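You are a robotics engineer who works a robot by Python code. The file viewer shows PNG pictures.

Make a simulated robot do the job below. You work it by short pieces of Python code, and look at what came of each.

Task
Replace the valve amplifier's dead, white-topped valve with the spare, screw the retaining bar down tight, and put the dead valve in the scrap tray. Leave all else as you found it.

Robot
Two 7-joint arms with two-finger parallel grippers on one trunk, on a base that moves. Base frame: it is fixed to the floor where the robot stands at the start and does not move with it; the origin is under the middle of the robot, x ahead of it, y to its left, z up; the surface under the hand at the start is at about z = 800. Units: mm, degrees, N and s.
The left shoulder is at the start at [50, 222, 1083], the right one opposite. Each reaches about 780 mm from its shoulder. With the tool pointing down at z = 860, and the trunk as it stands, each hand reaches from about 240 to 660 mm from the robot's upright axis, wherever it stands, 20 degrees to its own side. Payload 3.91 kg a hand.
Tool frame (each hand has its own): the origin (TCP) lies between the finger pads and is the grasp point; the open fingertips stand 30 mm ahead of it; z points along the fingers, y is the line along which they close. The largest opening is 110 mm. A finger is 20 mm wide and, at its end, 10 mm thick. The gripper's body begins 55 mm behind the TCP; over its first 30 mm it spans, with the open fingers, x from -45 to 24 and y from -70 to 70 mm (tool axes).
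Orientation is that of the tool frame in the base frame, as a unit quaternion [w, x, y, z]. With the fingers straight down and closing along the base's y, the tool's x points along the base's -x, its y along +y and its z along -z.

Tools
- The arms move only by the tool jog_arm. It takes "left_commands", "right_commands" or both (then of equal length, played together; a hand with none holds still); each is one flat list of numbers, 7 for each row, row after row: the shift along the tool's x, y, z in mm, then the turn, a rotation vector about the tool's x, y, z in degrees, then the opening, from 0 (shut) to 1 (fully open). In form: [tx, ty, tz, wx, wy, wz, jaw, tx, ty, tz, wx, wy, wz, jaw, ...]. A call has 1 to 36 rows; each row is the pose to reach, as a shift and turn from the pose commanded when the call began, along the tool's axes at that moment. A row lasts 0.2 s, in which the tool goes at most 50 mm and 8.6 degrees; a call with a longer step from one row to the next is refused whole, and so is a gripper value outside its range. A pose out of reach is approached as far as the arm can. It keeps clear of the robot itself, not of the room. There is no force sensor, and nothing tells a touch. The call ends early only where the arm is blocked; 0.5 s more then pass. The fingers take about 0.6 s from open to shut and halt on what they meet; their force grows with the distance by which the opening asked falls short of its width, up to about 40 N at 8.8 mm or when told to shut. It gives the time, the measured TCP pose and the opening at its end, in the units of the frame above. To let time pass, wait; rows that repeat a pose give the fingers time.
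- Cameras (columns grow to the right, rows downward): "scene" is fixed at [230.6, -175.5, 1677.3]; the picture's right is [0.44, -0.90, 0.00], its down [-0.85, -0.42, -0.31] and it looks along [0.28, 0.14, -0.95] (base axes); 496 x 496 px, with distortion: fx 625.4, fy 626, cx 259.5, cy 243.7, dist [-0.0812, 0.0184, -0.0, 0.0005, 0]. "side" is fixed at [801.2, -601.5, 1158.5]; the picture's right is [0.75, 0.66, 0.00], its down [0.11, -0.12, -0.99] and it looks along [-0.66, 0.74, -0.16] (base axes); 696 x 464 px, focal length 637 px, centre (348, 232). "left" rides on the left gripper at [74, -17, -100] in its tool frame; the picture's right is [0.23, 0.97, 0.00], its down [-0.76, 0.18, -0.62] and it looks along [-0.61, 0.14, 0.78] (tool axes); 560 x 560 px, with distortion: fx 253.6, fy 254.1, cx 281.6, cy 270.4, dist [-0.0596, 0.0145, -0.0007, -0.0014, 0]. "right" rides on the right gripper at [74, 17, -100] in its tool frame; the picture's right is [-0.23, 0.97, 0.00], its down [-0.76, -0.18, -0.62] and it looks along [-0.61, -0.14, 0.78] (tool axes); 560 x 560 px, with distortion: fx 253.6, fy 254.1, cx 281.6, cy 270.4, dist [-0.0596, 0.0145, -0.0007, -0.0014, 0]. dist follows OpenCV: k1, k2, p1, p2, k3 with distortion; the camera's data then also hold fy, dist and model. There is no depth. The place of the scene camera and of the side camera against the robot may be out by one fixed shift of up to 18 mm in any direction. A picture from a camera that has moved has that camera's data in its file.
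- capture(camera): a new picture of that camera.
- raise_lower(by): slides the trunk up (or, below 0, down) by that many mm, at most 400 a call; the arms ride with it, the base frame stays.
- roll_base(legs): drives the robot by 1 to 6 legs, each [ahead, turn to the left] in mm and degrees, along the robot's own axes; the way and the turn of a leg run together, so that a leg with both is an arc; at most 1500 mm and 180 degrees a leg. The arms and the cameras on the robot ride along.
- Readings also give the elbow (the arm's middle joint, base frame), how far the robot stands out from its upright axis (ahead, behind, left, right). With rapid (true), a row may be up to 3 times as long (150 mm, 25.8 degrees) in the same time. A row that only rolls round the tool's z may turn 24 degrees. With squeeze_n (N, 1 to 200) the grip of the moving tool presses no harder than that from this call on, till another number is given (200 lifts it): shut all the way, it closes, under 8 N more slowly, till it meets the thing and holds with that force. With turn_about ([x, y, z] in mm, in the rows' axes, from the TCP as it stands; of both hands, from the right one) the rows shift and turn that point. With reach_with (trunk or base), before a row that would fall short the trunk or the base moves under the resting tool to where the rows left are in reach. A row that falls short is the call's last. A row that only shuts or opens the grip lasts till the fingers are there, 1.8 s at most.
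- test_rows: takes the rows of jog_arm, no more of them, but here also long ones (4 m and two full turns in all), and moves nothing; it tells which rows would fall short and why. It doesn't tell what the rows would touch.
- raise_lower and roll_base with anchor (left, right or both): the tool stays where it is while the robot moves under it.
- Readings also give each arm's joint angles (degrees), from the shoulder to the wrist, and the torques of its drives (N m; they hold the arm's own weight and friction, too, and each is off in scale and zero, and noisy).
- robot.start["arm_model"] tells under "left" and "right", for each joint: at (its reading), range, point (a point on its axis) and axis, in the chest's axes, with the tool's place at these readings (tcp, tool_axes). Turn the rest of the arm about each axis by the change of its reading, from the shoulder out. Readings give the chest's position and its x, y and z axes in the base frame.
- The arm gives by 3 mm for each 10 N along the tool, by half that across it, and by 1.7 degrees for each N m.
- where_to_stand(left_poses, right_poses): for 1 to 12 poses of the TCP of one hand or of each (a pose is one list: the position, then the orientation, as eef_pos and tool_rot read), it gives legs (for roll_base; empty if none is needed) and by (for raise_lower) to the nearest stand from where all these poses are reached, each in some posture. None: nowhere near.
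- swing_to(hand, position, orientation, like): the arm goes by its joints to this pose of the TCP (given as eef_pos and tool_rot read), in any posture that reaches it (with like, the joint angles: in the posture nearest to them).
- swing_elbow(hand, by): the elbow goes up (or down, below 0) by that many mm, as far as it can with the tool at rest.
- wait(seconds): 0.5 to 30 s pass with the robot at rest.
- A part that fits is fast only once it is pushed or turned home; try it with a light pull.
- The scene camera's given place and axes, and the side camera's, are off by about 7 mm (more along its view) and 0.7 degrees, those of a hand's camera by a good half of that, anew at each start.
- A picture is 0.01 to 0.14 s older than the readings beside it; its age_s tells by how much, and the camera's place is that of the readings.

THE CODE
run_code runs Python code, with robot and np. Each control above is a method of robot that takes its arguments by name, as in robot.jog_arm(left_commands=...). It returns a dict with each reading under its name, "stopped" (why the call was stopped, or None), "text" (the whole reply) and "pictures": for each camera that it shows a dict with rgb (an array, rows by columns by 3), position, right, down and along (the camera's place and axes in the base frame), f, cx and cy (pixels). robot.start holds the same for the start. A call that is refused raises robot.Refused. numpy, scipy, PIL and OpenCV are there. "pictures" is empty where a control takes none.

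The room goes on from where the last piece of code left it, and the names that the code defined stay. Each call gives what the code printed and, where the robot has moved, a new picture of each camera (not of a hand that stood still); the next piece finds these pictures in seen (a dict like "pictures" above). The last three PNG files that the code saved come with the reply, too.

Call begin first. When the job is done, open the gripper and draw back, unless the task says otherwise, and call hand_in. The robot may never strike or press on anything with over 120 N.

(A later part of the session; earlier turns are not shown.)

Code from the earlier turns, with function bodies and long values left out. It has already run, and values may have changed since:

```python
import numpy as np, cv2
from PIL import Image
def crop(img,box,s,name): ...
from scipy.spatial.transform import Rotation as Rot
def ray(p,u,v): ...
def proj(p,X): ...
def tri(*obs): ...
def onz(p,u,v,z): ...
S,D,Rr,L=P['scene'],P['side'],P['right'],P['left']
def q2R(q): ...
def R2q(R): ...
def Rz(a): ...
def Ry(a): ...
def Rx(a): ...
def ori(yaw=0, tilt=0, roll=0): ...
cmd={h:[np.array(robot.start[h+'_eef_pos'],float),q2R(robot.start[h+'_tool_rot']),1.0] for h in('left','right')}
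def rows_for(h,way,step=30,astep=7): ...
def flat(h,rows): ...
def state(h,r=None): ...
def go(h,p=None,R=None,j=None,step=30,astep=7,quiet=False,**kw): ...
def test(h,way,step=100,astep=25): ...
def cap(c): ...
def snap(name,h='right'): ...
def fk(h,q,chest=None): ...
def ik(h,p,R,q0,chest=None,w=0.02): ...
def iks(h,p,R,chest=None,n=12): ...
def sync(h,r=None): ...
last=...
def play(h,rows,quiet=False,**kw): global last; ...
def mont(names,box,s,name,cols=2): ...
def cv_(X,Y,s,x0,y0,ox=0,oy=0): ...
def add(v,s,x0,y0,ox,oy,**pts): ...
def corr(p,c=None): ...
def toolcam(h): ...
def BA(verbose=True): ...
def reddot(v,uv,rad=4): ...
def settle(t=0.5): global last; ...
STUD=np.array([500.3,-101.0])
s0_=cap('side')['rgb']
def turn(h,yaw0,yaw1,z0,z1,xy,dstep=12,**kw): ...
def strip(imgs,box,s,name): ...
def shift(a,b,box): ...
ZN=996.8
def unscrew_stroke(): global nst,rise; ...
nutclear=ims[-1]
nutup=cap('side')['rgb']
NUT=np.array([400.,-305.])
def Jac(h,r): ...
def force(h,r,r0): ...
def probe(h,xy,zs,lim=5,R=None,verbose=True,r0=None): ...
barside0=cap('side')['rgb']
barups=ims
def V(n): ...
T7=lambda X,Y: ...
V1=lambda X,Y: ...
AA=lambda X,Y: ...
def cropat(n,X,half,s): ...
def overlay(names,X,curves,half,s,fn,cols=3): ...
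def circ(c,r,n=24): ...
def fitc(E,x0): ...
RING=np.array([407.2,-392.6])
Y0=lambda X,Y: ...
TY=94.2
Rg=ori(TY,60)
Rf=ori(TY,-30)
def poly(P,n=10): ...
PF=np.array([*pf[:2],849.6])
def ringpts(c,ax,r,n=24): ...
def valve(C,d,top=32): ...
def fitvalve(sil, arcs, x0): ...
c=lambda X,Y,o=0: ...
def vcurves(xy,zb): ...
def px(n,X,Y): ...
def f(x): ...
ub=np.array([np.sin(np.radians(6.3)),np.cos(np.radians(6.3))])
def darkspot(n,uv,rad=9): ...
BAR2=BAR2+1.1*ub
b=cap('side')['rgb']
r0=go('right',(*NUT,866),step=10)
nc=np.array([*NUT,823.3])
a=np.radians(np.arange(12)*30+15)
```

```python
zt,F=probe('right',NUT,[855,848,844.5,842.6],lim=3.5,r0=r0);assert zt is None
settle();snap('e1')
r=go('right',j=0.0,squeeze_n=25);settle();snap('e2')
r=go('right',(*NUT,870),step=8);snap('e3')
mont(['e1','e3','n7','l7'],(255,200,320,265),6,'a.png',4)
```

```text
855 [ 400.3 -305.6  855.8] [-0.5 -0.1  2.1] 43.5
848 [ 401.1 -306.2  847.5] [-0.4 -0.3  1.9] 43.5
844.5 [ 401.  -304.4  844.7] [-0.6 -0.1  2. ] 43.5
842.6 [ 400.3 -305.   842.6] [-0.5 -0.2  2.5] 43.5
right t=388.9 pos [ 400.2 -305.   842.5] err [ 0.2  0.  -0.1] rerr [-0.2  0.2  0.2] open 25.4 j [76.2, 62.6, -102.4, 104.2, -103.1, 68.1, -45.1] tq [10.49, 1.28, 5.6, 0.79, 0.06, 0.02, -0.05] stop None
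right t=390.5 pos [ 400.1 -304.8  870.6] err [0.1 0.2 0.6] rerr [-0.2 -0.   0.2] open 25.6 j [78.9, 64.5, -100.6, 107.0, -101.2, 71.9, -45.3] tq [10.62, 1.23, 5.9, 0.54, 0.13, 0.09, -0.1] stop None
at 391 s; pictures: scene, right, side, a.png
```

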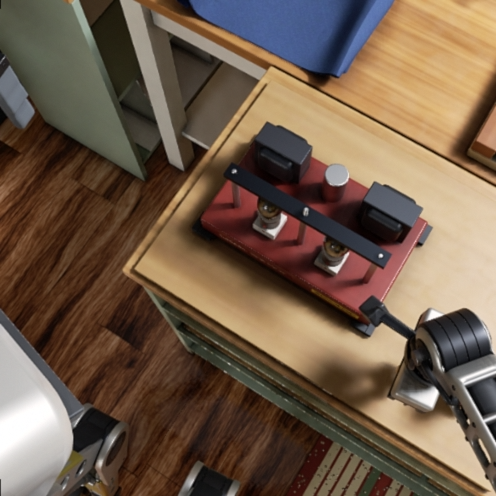

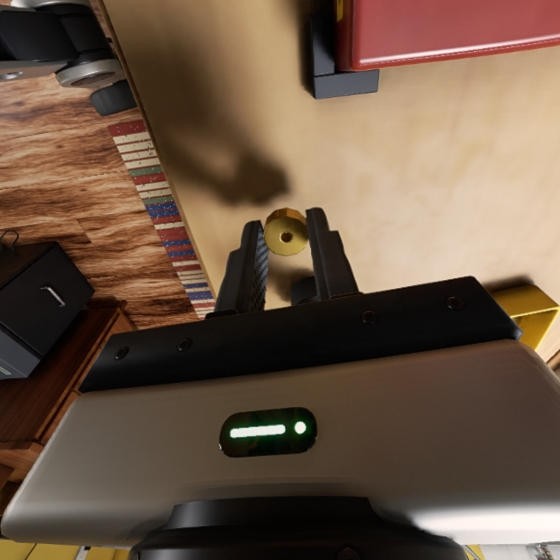

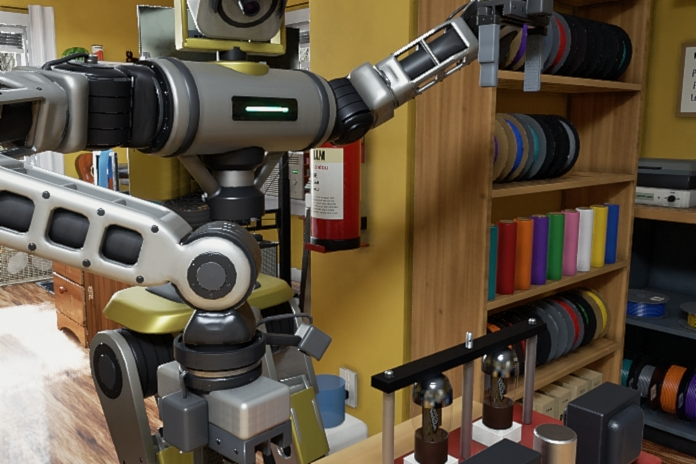

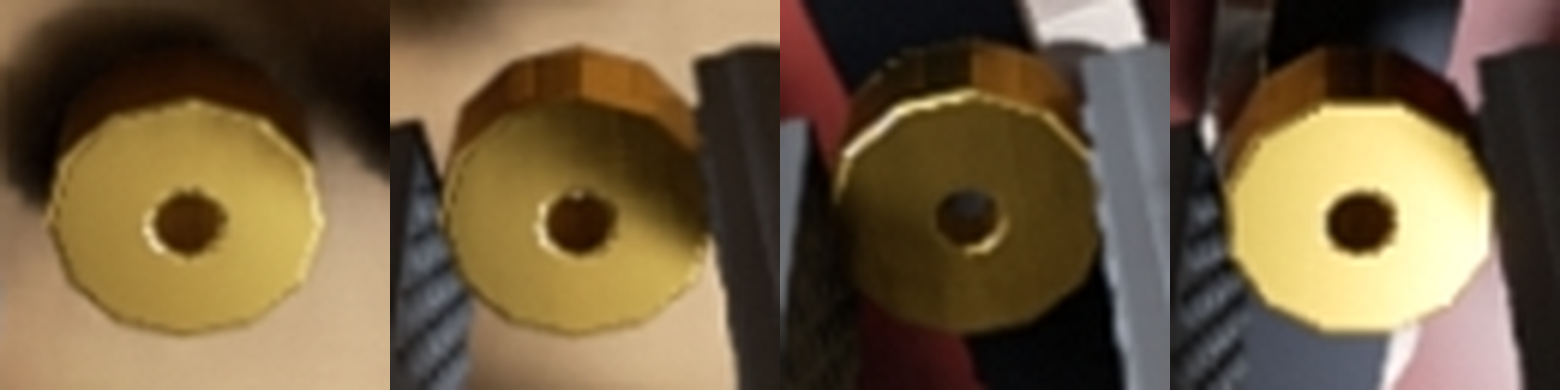

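```python
go('right',(*NUT,1050),step=25,quiet=True)
go('right',(*STUD,1050),ori(-75),step=20,quiet=True)
go('right',(*STUD,1022),step=7,quiet=True);settle();a=cap('side')['rgb']
go('right',(*STUD,1014),step=4);settle();b=cap('side')['rgb'];snap('e4')
strip([nutup,a,nutclear,b],(445,300,495,360),8,'a.png')
mont(['l7','e4'],(200,60,420,280),3,'b.png',2)
```

```text
right t=397.8 pos [ 500.9 -100.6 1012.5] err [ 0.6  0.4 -1.5] rerr [ 0.  -0.3 -0.3] open 25.6 j [94.8, 25.3, -92.8, 82.5, -85.8, 89.7, -47.7] tq [15.57, 0.4, 6.2, -0.13, -0.04, -0.1, -0.01] stop None
at 398 s; pictures: scene, right, side, a.png, b.png
```

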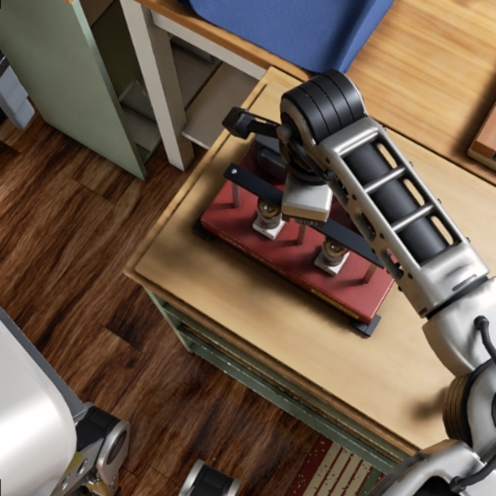

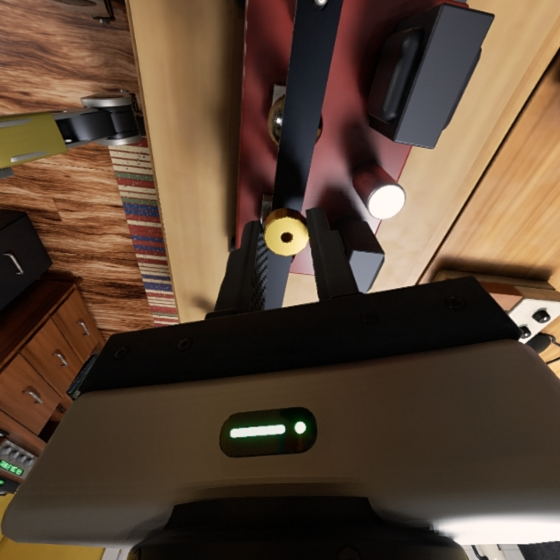

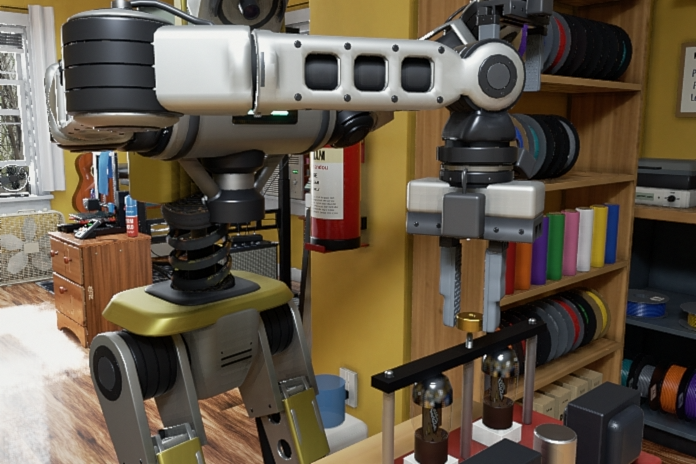

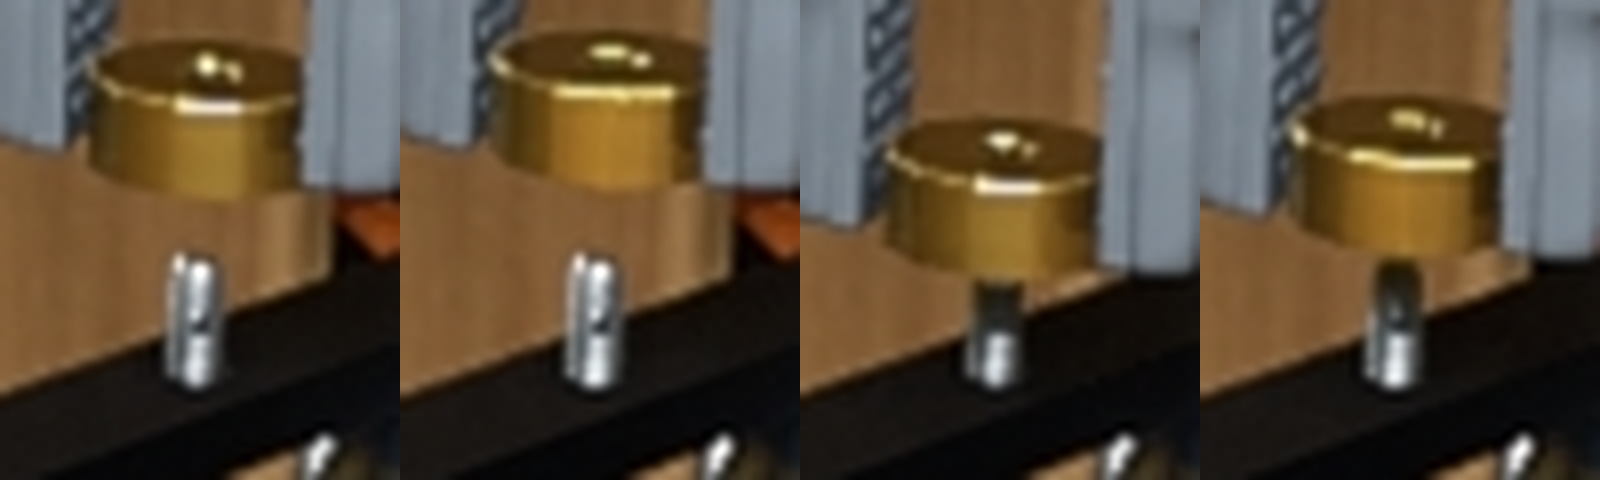

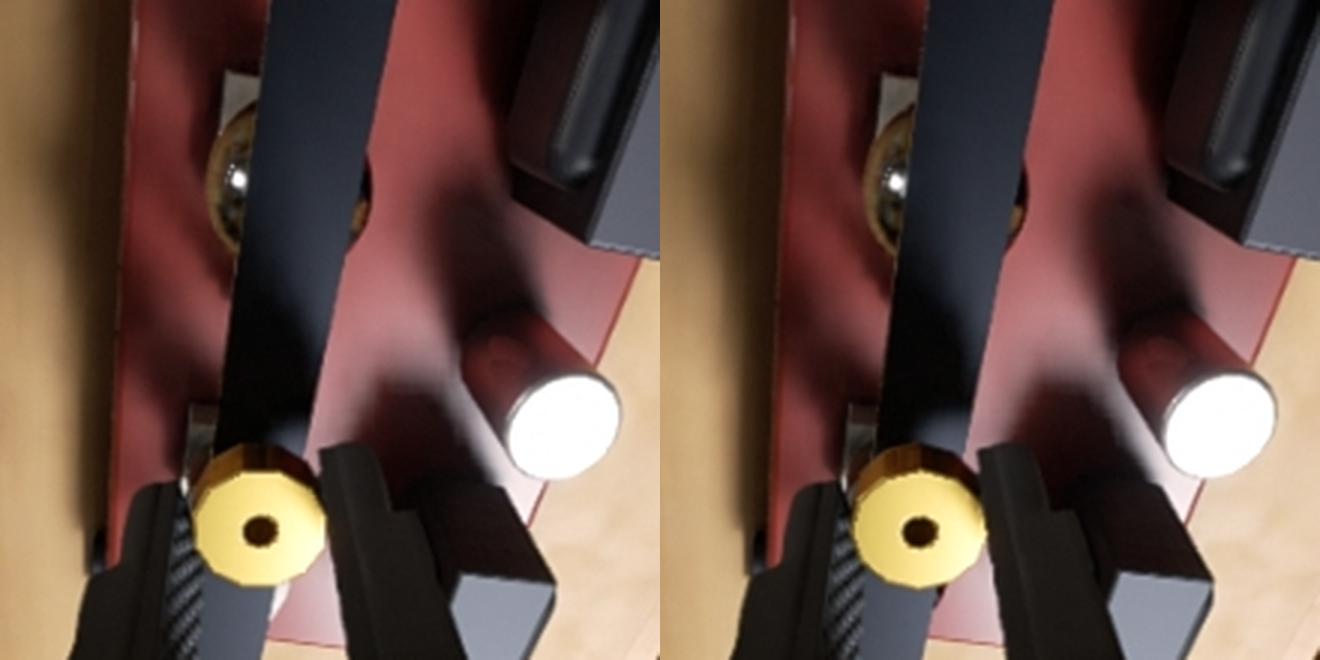

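```python
NP=STUD+[-0.4,-0.2]
r0=go('right',(*NP,1013),quiet=True);y=-75;z=1013.
for i in range(11):
    r=turn('right',y,y-6,z,z-1.3,NP,dstep=6,quiet=True);y-=6;z-=1.3
    F=force('right',r,r0);print(round(z,1),y,r['right_eef_pos'],F.round(1),r['right_opening'],r['right_joint torques'][6])
    if F[2]>4:break
b=cap('side')['rgb'];snap('e5');strip([s0_,b],(445,310,495,365),10,'a.png');mont(['n6','e5'],(255,200,320,265),8,'b.png',2)
```

```text
1011.7 -81 [501.1, -100.3, 1011.5] [ 0.3  0.3 -1. ] 25.6 -0.04
1010.4 -87 [500.2, -101.1, 1010.7] [-0.1 -0.2 -0. ] 25.6 -0.02
1009.1 -93 [500.7, -101.5, 1008.7] [-0.5 -0.2  0.5] 25.6 -0.02
1007.8 -99 [499.8, -100.6, 1008.3] [ 0.  -0.2  0. ] 25.6 -0.01
1006.5 -105 [500.5, -100.8, 1006.1] [ 0.2  0.4 -1.3] 25.6 -0.01
1005.2 -111 [499.9, -101.0, 1005.8] [-0.2 -0.2  0.2] 25.6 -0.04
1003.9 -117 [500.3, -100.5, 1002.2] [ 0.3  0.4 -1.6] 25.6 -0.06
1002.6 -123 [500.3, -100.6, 1002.1] [ 0.1 -0.1 -0.5] 25.6 -0.09
1001.3 -129 [500.4, -101.9, 1001.4] [-0.2 -1.  -0.1] 25.4 0.0
1000.0 -135 [500.4, -101.9, 1001.3] [ 0.4 -0.3  1.9] 25.3 0.03
998.7 -141 [500.4, -101.9, 1001.3] [ 1.2 -1.9  3.8] 25.3 0.0
at 405 s; pictures: scene, right, side, a.png, b.png
```

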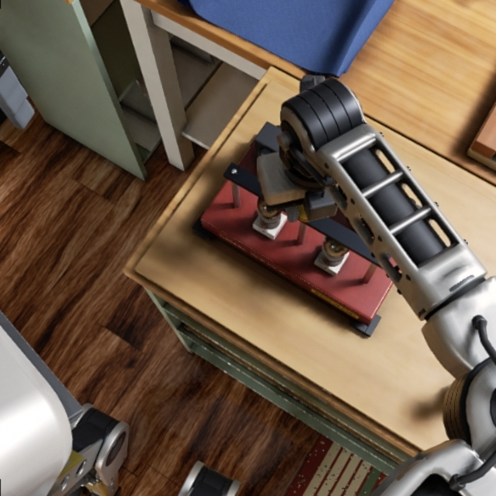

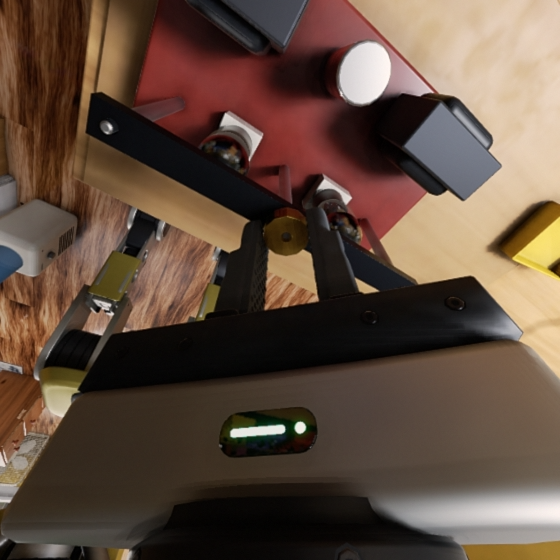

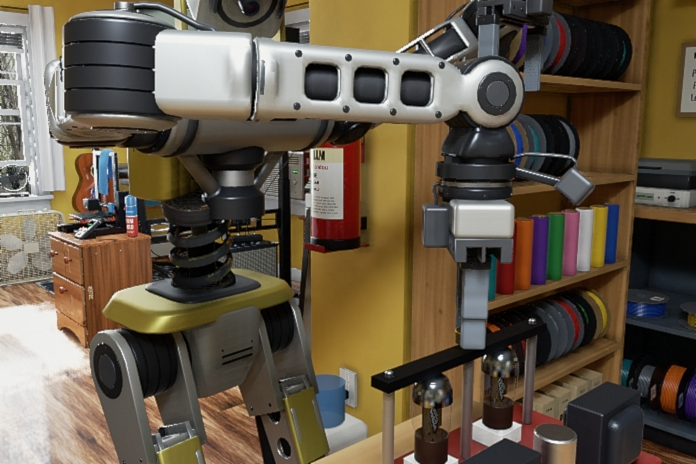

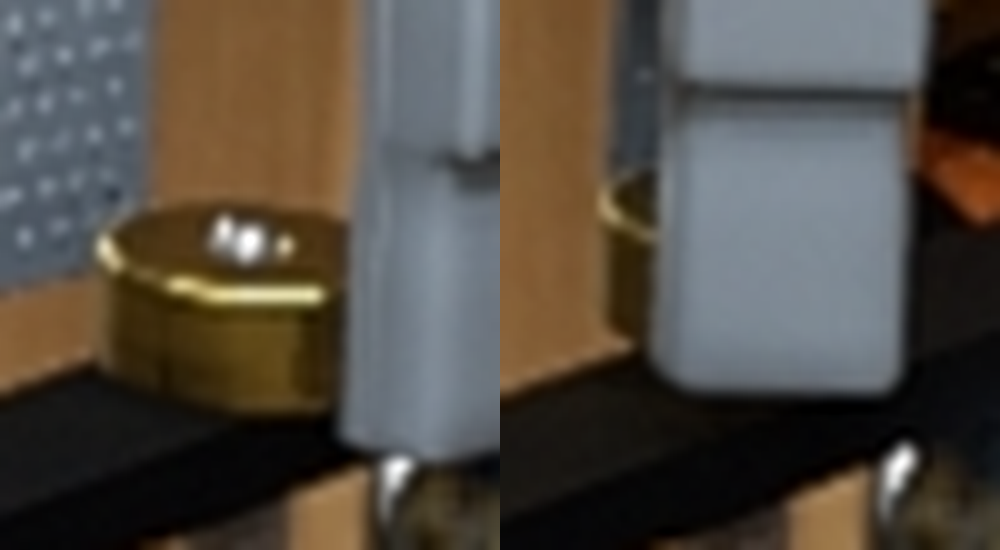

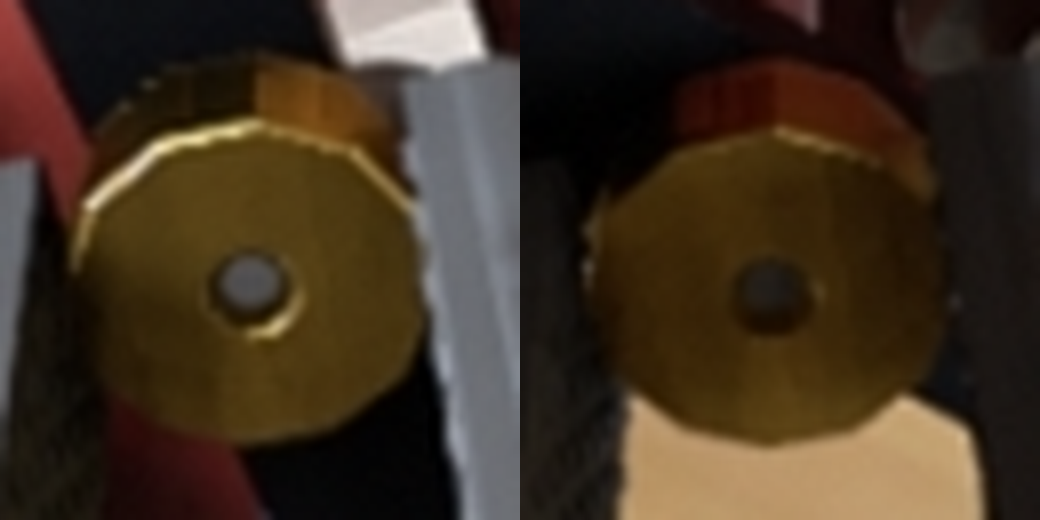

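```python
r=turn('right',y,-285,999.3,998.9,STUD,dstep=10)
go('right',j=0.4,quiet=True);settle()
def height():
    im=cap('side')['rgb'];sh=shift(s0_,im,(456,336,477,349));return -sh[1]*0.98,sh,im
go('right',(*STUD,1000.3),quiet=True)
rise,sh,im=height();print(rise,sh);ims=[im]
def screw_stroke(total=300,sq=25):
    global rise
    z=ZN+rise
    turn('right',75,375,cmd['right'][0][2],z,STUD,dstep=20,quiet=True)
    r=go('right',j=0.0,squeeze_n=sq,quiet=True);w=r['right_opening']
    r=turn('right',375,75,z-0.3,z-1.2,STUD,dstep=12,quiet=True);w2=r['right_opening'];tq=r['right_joint torques'][6]
    go('right',j=0.4,quiet=True);settle()
    rise,sh,im=height();print(w,w2,tq,round(rise,2),sh);return im
for i in range(3):
    r_=rise;ims.append(screw_stroke())
    if r_-rise<0.4:break
strip(ims,(445,310,495,365),7,'a.png')
```

```text
right t=408.2 pos [ 500.5 -101.9 1000.9] err [ 0.2 -0.9  2. ] rerr [ 0.1  0.1 -0.1] open 25.3 j [94.4, 25.1, -96.7, 82.4, -85.3, 85.8, 161.9] tq [14.47, -0.77, 5.29, -0.43, 0.01, -0.38, 0.0] stop None
3.675 (0.25, -3.75, 0.94)
25.3 25.3 0.02 2.82 (0.25, -2.875, 0.98)
25.4 25.4 -0.03 1.96 (0.25, -2.0, 0.98)
25.4 25.4 0.02 0.98 (0.25, -1.0, 0.99)
at 443 s; pictures: scene, right, side, a.png
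```

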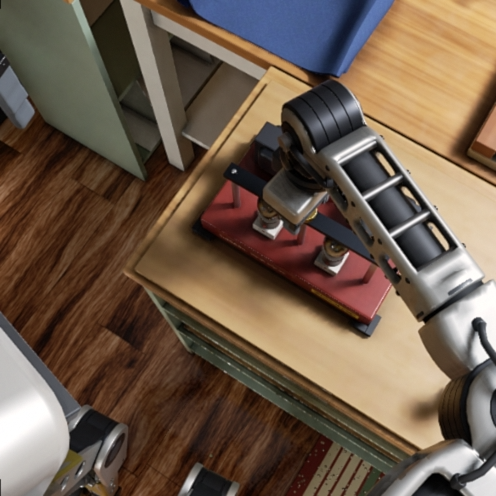

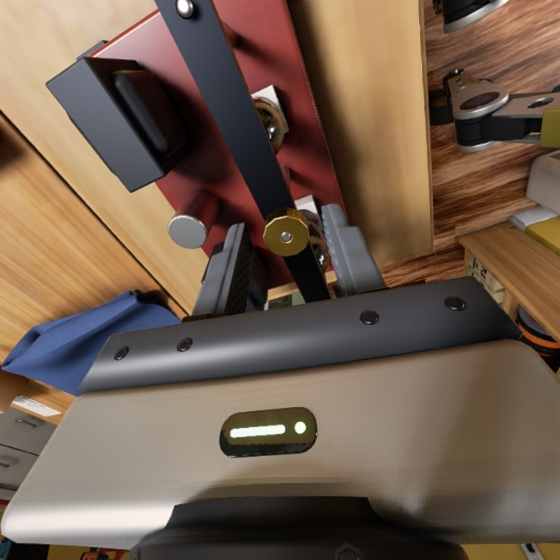

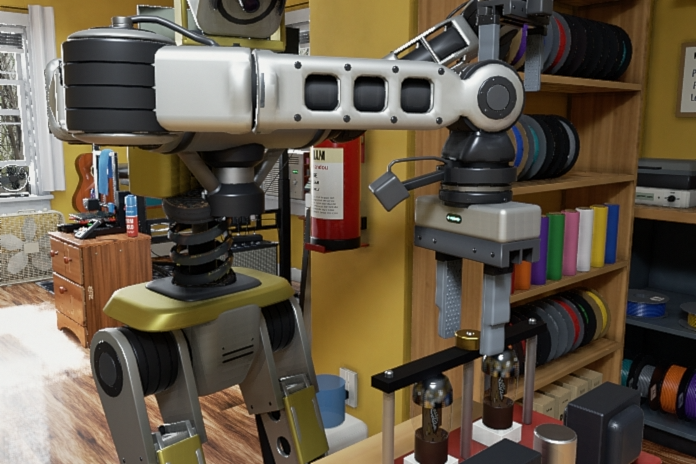

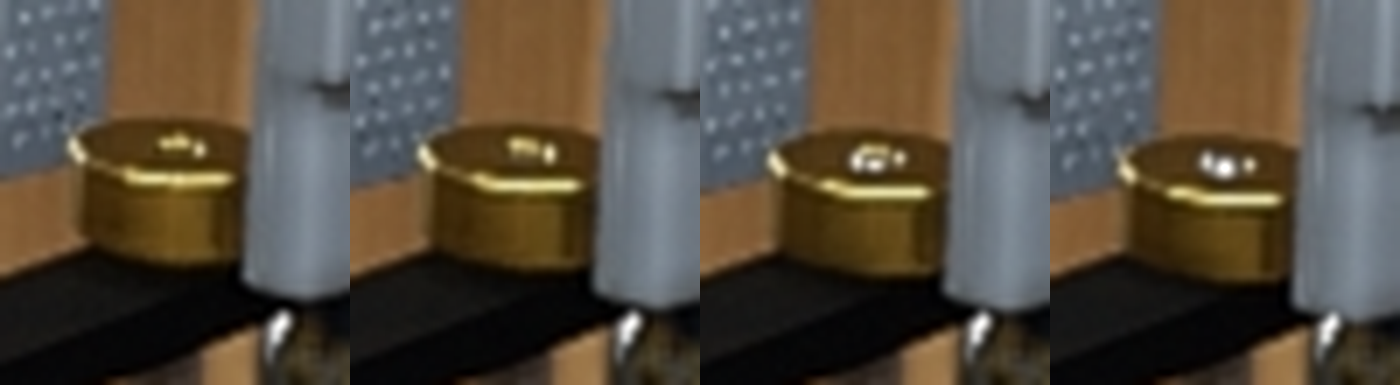

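```python
z=ZN+rise
turn('right',75,375,cmd['right'][0][2],z,STUD,dstep=20,quiet=True)
r0=go('right',j=0.0,squeeze_n=40,quiet=True)
r=turn('right',375,195,z-0.2,z-0.6,STUD,dstep=12,quiet=True);y=195;z=z-0.6
def yawerr(r):return np.degrees(Rot.from_matrix(q2R(r['right_tool_rot'])@cmd['right'][1].T).as_rotvec())[2].round(1)
print(y,r['right_joint torques'][6],yawerr(r),r['right_opening'])
while y>75:
    r=turn('right',y,y-15,z,z-0.04,STUD,dstep=7.5,quiet=True);y-=15;z-=0.04
    tq=r['right_joint torques'][6];print(y,tq,yawerr(r),r['right_opening'])
    if abs(tq)>0.35:break
snap('e6');mont(['n1','e6'],(255,200,320,265),8,'b.png',2)
```

```text
195 -0.01 0.1 25.0
180 0.01 -0.1 25.0
165 0.01 -0.1 25.0
150 0.01 0.1 25.0
135 -0.04 0.1 25.0
120 -0.01 -0.0 25.0
105 0.01 0.1 25.0
90 0.01 0.0 25.0
75 -0.01 0.0 25.0
at 457 s; pictures: scene, right, side, b.png
```

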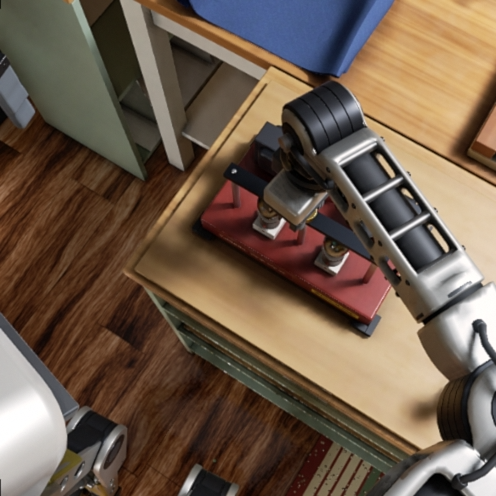

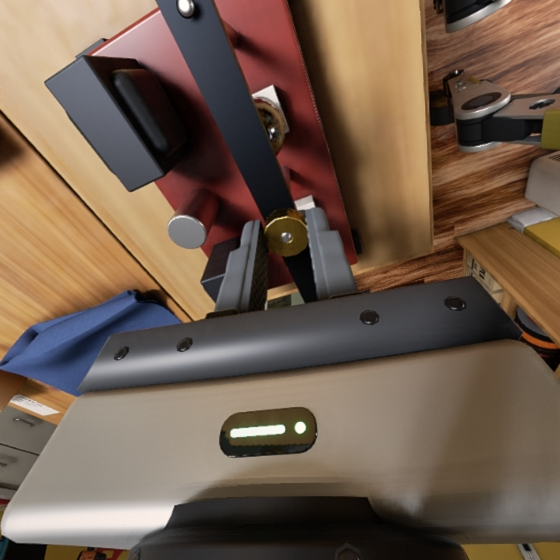

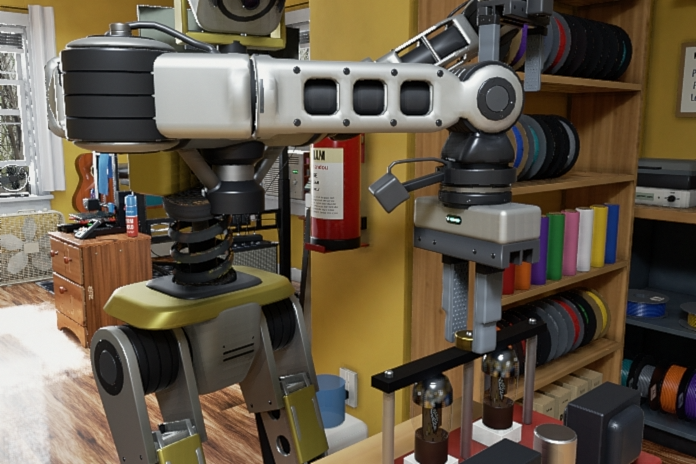

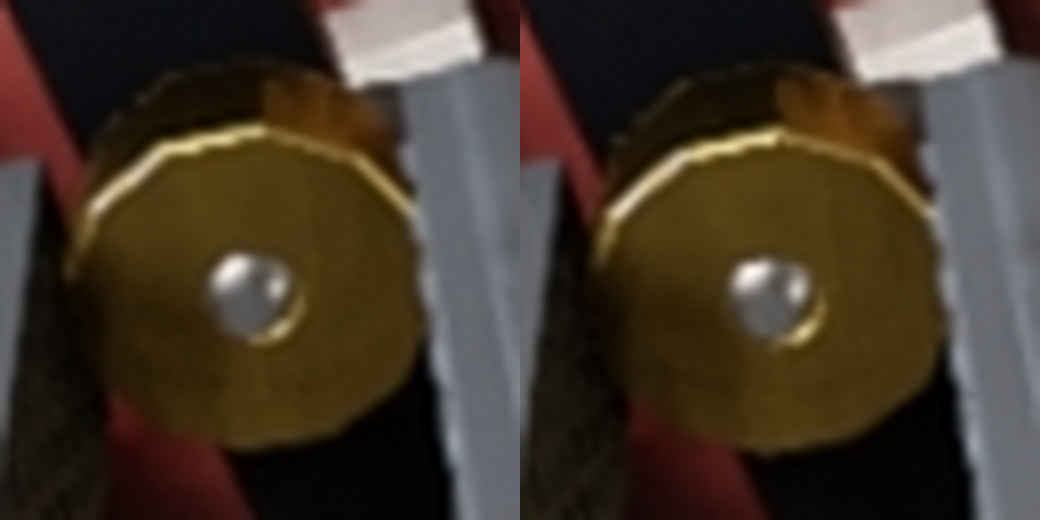

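```python
go('right',j=0.4,quiet=True);settle()
rise,sh,im=height();print(rise,sh)
turn('right',75,375,cmd['right'][0][2],ZN+0.2,STUD,dstep=20,quiet=True)
r0=go('right',j=0.0,squeeze_n=40,quiet=True);y=375;z=ZN+0.1
print(y,r0['right_joint torques'][6],yawerr(r0),r0['right_opening'])
while y>150:
    r=turn('right',y,y-8,z,z-0.02,STUD,dstep=8,quiet=True);y-=8;z-=0.02
    tq=r['right_joint torques'][6];print(y,tq,yawerr(r),r['right_opening'])
    if abs(tq)>0.25 or r['right_opening']>25.5:break
snap('e7');mont(['n1','e7'],(255,200,320,265),8,'b.png',2)
```

```text
-0.0 (0.375, 0.0, 0.99)
375 -0.05 0.1 25.1
367 -0.02 0.1 25.1
359 0.01 -0.0 25.1
351 -0.02 -0.1 25.1
343 0.0 0.1 25.1
335 -0.01 0.0 25.1
327 -0.01 0.1 25.1
319 0.01 -0.1 25.1
311 0.02 0.1 25.1
303 0.07 0.4 25.1
295 0.12 0.3 25.1
287 0.16 0.1 25.1
279 0.2 0.5 25.1
271 0.24 0.5 25.1
263 0.26 0.3 25.1
at 470 s; pictures: scene, right, side, b.png
```

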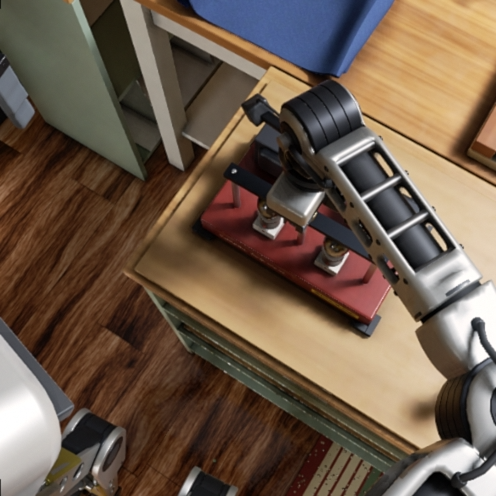

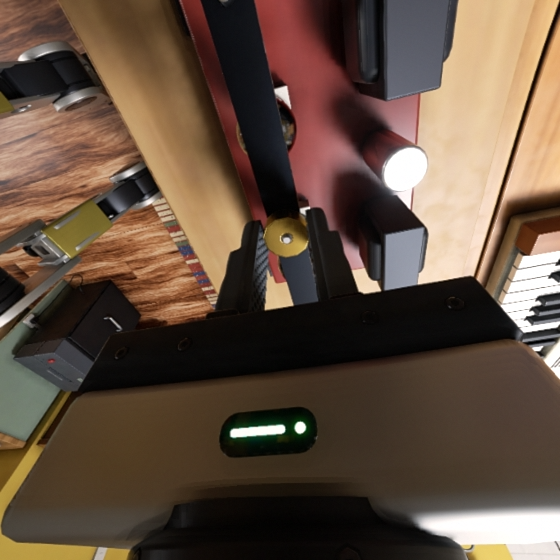

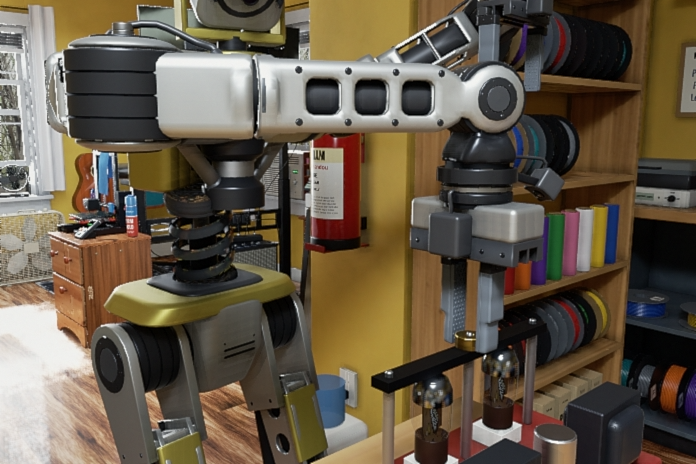

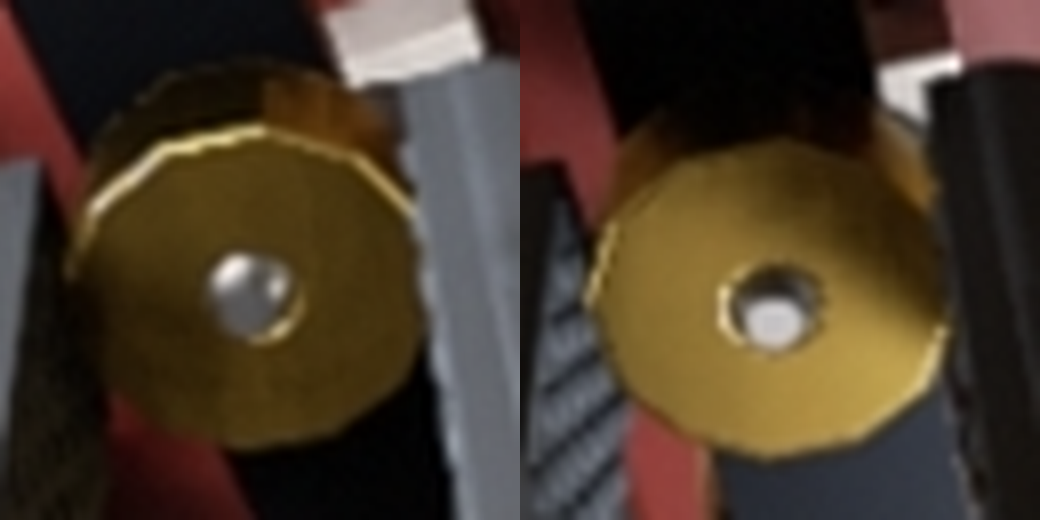

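```python
while y>170:
    r=turn('right',y,y-5,z,z-0.01,STUD,dstep=5,quiet=True);y-=5;z-=0.01
    tq=r['right_joint torques'][6];print(y,tq,yawerr(r),r['right_opening'])
    if abs(tq)>0.52 or r['right_opening']>25.6:break
snap('e8');mont(['e7','e8'],(255,200,320,265),8,'b.png',2)
```

```text
258 0.28 0.4 25.1
253 0.32 0.6 25.2
248 0.34 0.6 25.2
243 0.22 0.7 25.2
238 0.37 0.6 25.2
233 0.39 0.8 25.2
228 0.43 1.0 25.2
223 0.4 0.6 25.2
218 0.45 0.9 25.2
213 0.45 0.8 25.6
208 0.47 0.7 25.6
203 0.51 1.0 25.6
198 0.53 1.2 25.6
at 477 s; pictures: scene, right, side, b.png
```

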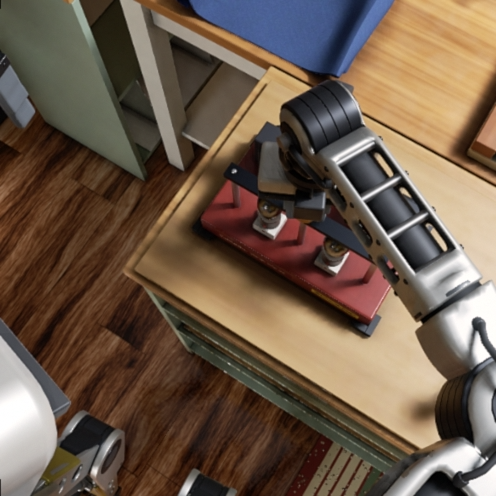

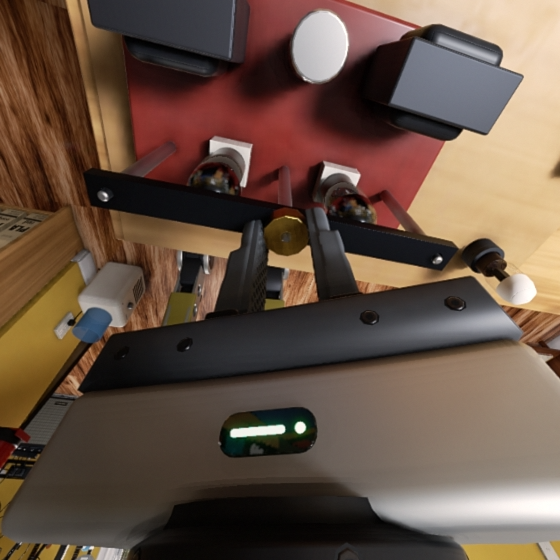

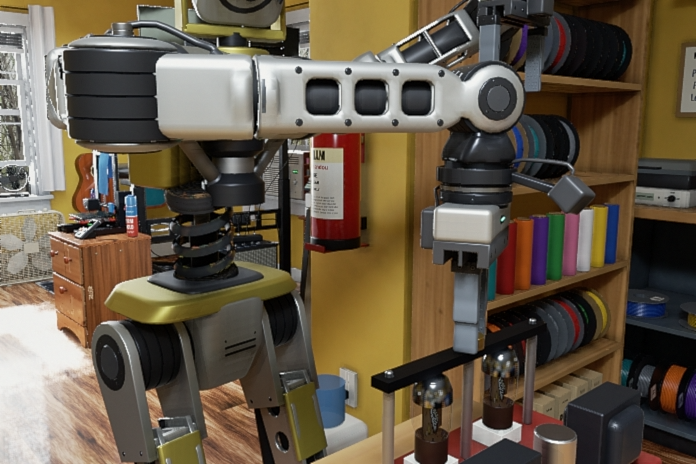

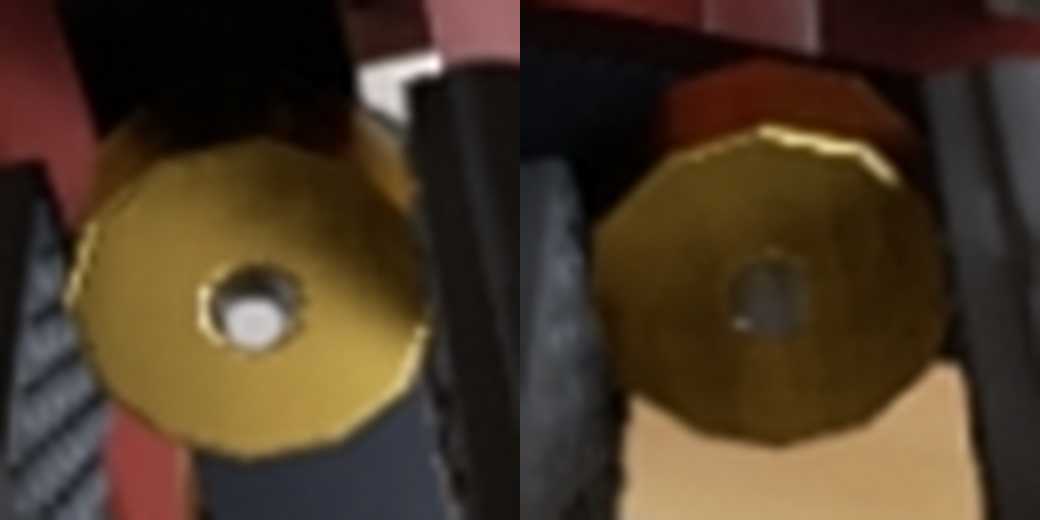

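```python
go('right',j=0.4,quiet=True);settle()
go('right',(*STUD,1020),step=8,quiet=True)
go('right',(*STUD,1060),quiet=True)
go('right',(450,-300,1060),ori(140),quiet=True)
go('right',(430,-440,1040),ori(TY),j=0.55,quiet=True);settle()
rise,sh,im=height();print(rise,sh,shift(D['rgb'],im,(456,330,484,351)),shift(D['rgb'],im,(372,366,400,392)))
strip([D['rgb'],im],(360,305,560,464),4,'a.png')
```

```text
-0.245 (0.875, 0.25, 0.85) (0.25, 0.125, 0.93) (0.125, 0.25, 0.99)
at 486 s; pictures: scene, right, side, a.png
```

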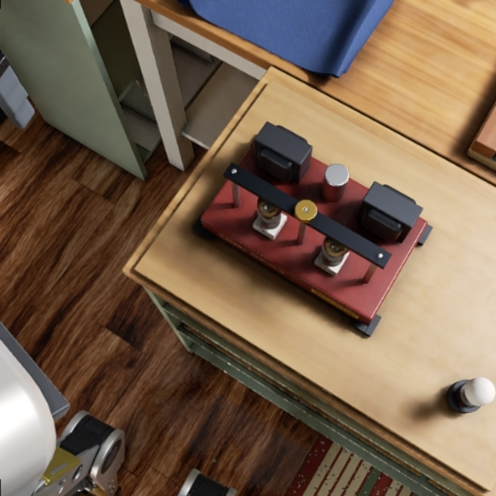

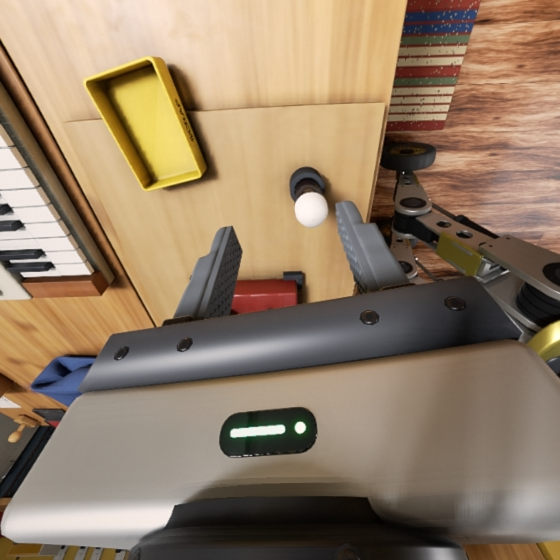

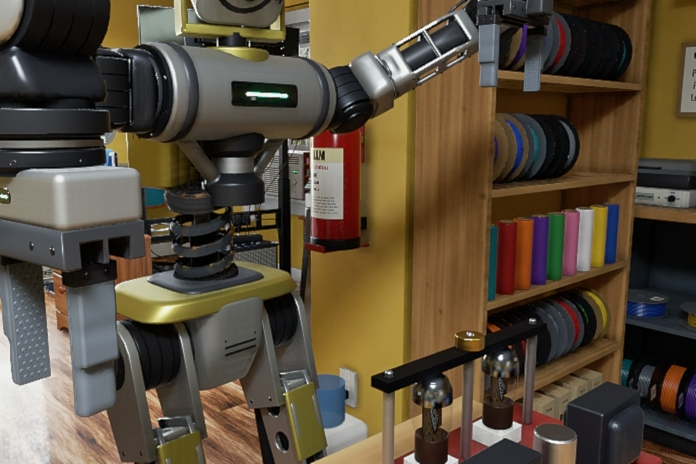

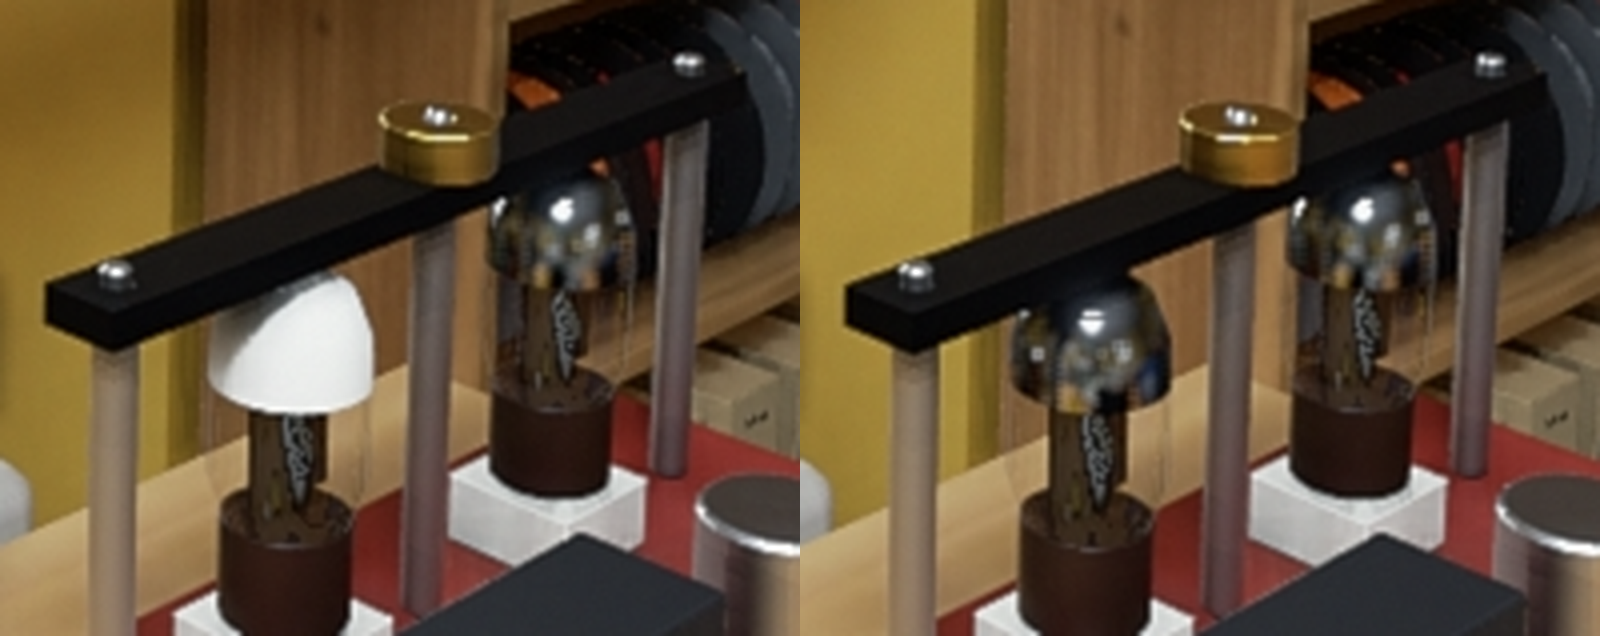

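```python
print(last['chest position'],last['robot x, y, heading'])
dz=1176-last['chest position'][2]
if abs(dz)>12:
    last=robot.raise_lower(by=float(dz),anchor='right');print(last['text'])
CG=np.array([*RING,879.]);pg=CG-18*Rg[:,2];pre=pg-55*Rg[:,2]
test('right',[(pre+[0,0,70],Rg,.55),(pre,Rg,.55),(pg,Rg,.55),(pg+[0,0,80],Rg,.55),(PF+[0,0,100],Rf,.55),(PF,Rf,.55)],60,15)
go('right',pre+[0,0,70],Rg,quiet=True)
go('right',pre,step=20);settle();snap('h0')
mont(['g0','h0'],(200,70,380,280),4,'a.png',2)
```

```text
[0.0, -0.5, 1205.5] [0.3, 0.1, 0.0]
clock: 486.6
left_eef_pos: [379.4, 189.9, 1214.4]
left_tool_rot: [0.001, -0.001, 1.0, 0.0]
left_opening: 110.2
left_joint angles: [130.6, 45.0, -98.0, 102.0, -57.4, 104.2, -120.8]
left_joint torques: [9.01, -1.35, 4.84, -2.88, -0.06, 0.01, 0.16]
left_elbow: [218.7, 417.5, 1321.8]
right_eef_pos: [429.8, -440.3, 1041.2]
right_tool_rot: [-0.001, 0.732, -0.681, -0.001]
right_opening: 60.4
right_joint angles: [92.4, 73.9, -83.1, 90.4, -89.2, 99.2, 102.3]
right_joint torques: [9.47, -0.75, 5.78, -0.03, -0.07, -0.08, -0.06]
right_elbow: [149.2, -506.0, 1183.2]
trunk travel left (down, up): [-418.0, 65.0]
robot x, y, heading: [0.3, 0.1, 0.0]
stands out: [487.0, 293.0, 484.0, 559.0]
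chest position: [-0.2, 0.0, 1176.7]
chest axes: [[1.0, 0.0, 0.0001], [0.0, 1.0, 0.0], [-0.0001, 0.0, 1.0]]
every row is in reach
right t=489.9 pos [ 411.3 -455.8  915.4] err [-0.5 -0.1 -0.1] rerr [-0.2  0.1  0.1] open 60.4 j [61.8, 61.2, -80.3, 35.1, -35.6, 105.7, 55.8] tq [10.94, 5.62, 3.6, -0.09, 0.65, 0.42, -0.03] stop None
at 490 s; pictures: scene, right, left, side, a.png
```

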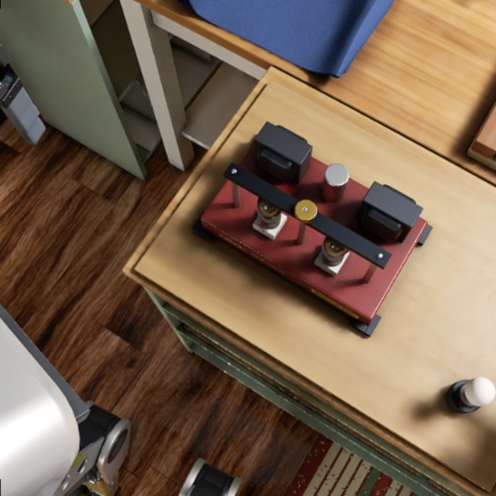

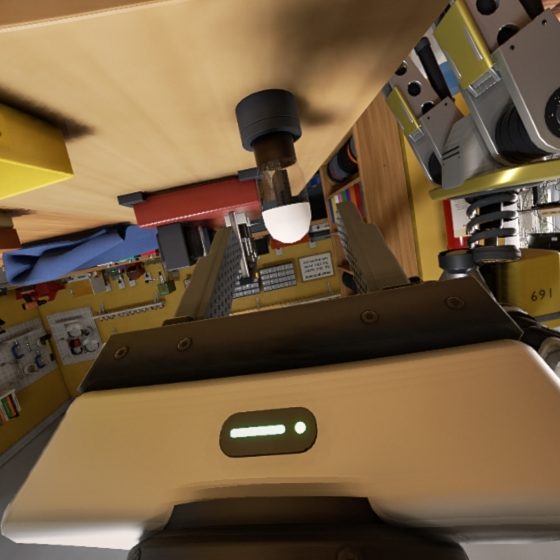

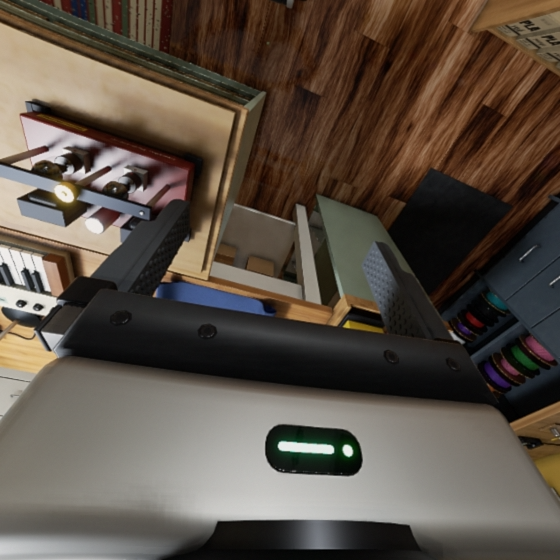

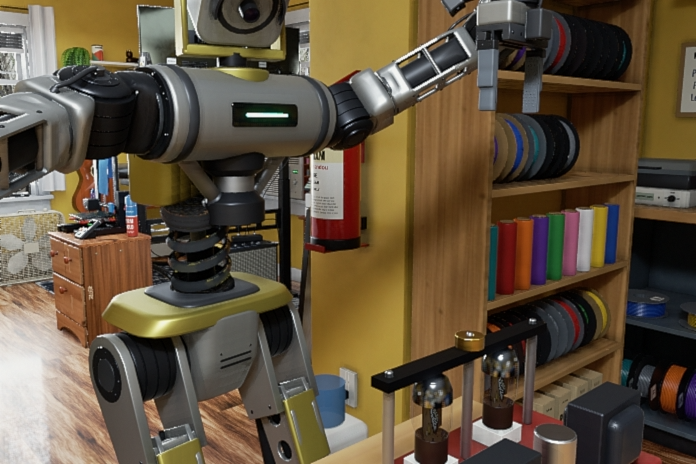

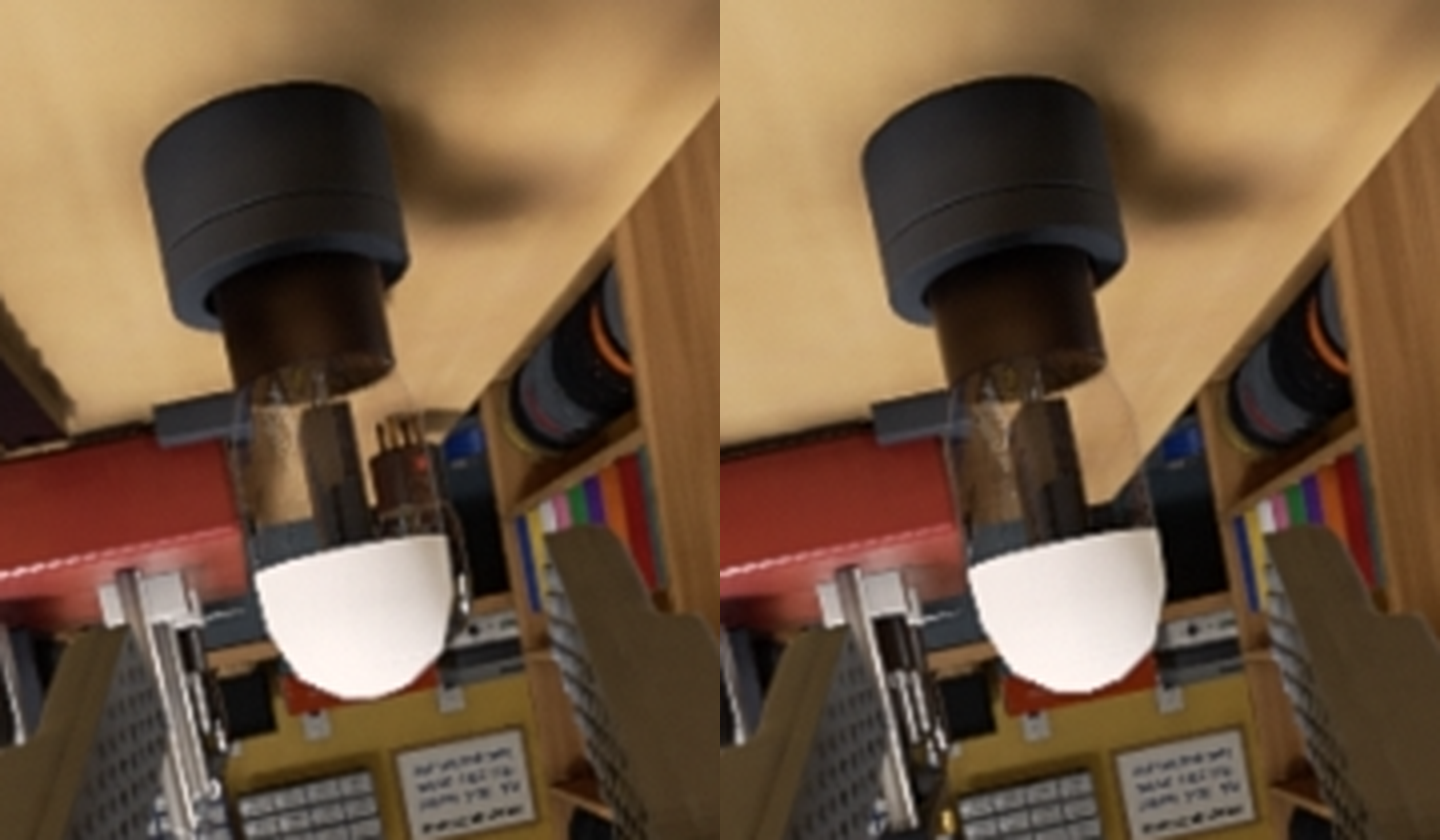

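```python
pg=pg+[0.6,0,-0.5]
r0=go('right',pg,step=10,quiet=True)
r=go('right',j=0.0,squeeze_n=15);settle()
for dz in(4,12,30):
    r=go('right',pg+[0,0,dz],step=5,quiet=True);print(dz,force('right',r,r0).round(1),r['right_opening'])
assert r['right_opening']>30
go('right',pg+[0,0,85],step=20,quiet=True)
go('right',PF+[0,0,107],Rf,step=20,astep=6,quiet=True)
r0=go('right',PF+[0,0,35],step=15);settle();snap('h1')
mont(['y1','h1'],(190,80,380,320),3.6,'a.png',2)
```

```text
right t=494.3 pos [ 409.4 -408.7  887.6] err [ 0.5 -0.6  0.1] rerr [0.  0.3 0.1] open 34.9 j [56.7, 64.6, -79.8, 50.7, -33.3, 93.5, 59.4] tq [10.18, 6.04, 4.53, -0.15, 0.82, 0.44, -0.03] stop None
4 [ 0.6 -0.3 -0.6] 34.9
12 [-0.1 -0.3 -0.4] 34.9
30 [-0.4 -0.3 -0.5] 34.9
right t=504.1 pos [ 570.  -462.4  883.7] err [-1.4 -1.9 -0.9] rerr [-0.1  0.   0.1] open 34.9 j [80.2, 39.4, -100.0, 49.6, -115.9, 78.0, 103.7] tq [16.24, 1.0, 4.1, -1.13, -0.55, 0.07, -0.09] stop None
at 505 s; pictures: scene, right, side, a.png
```

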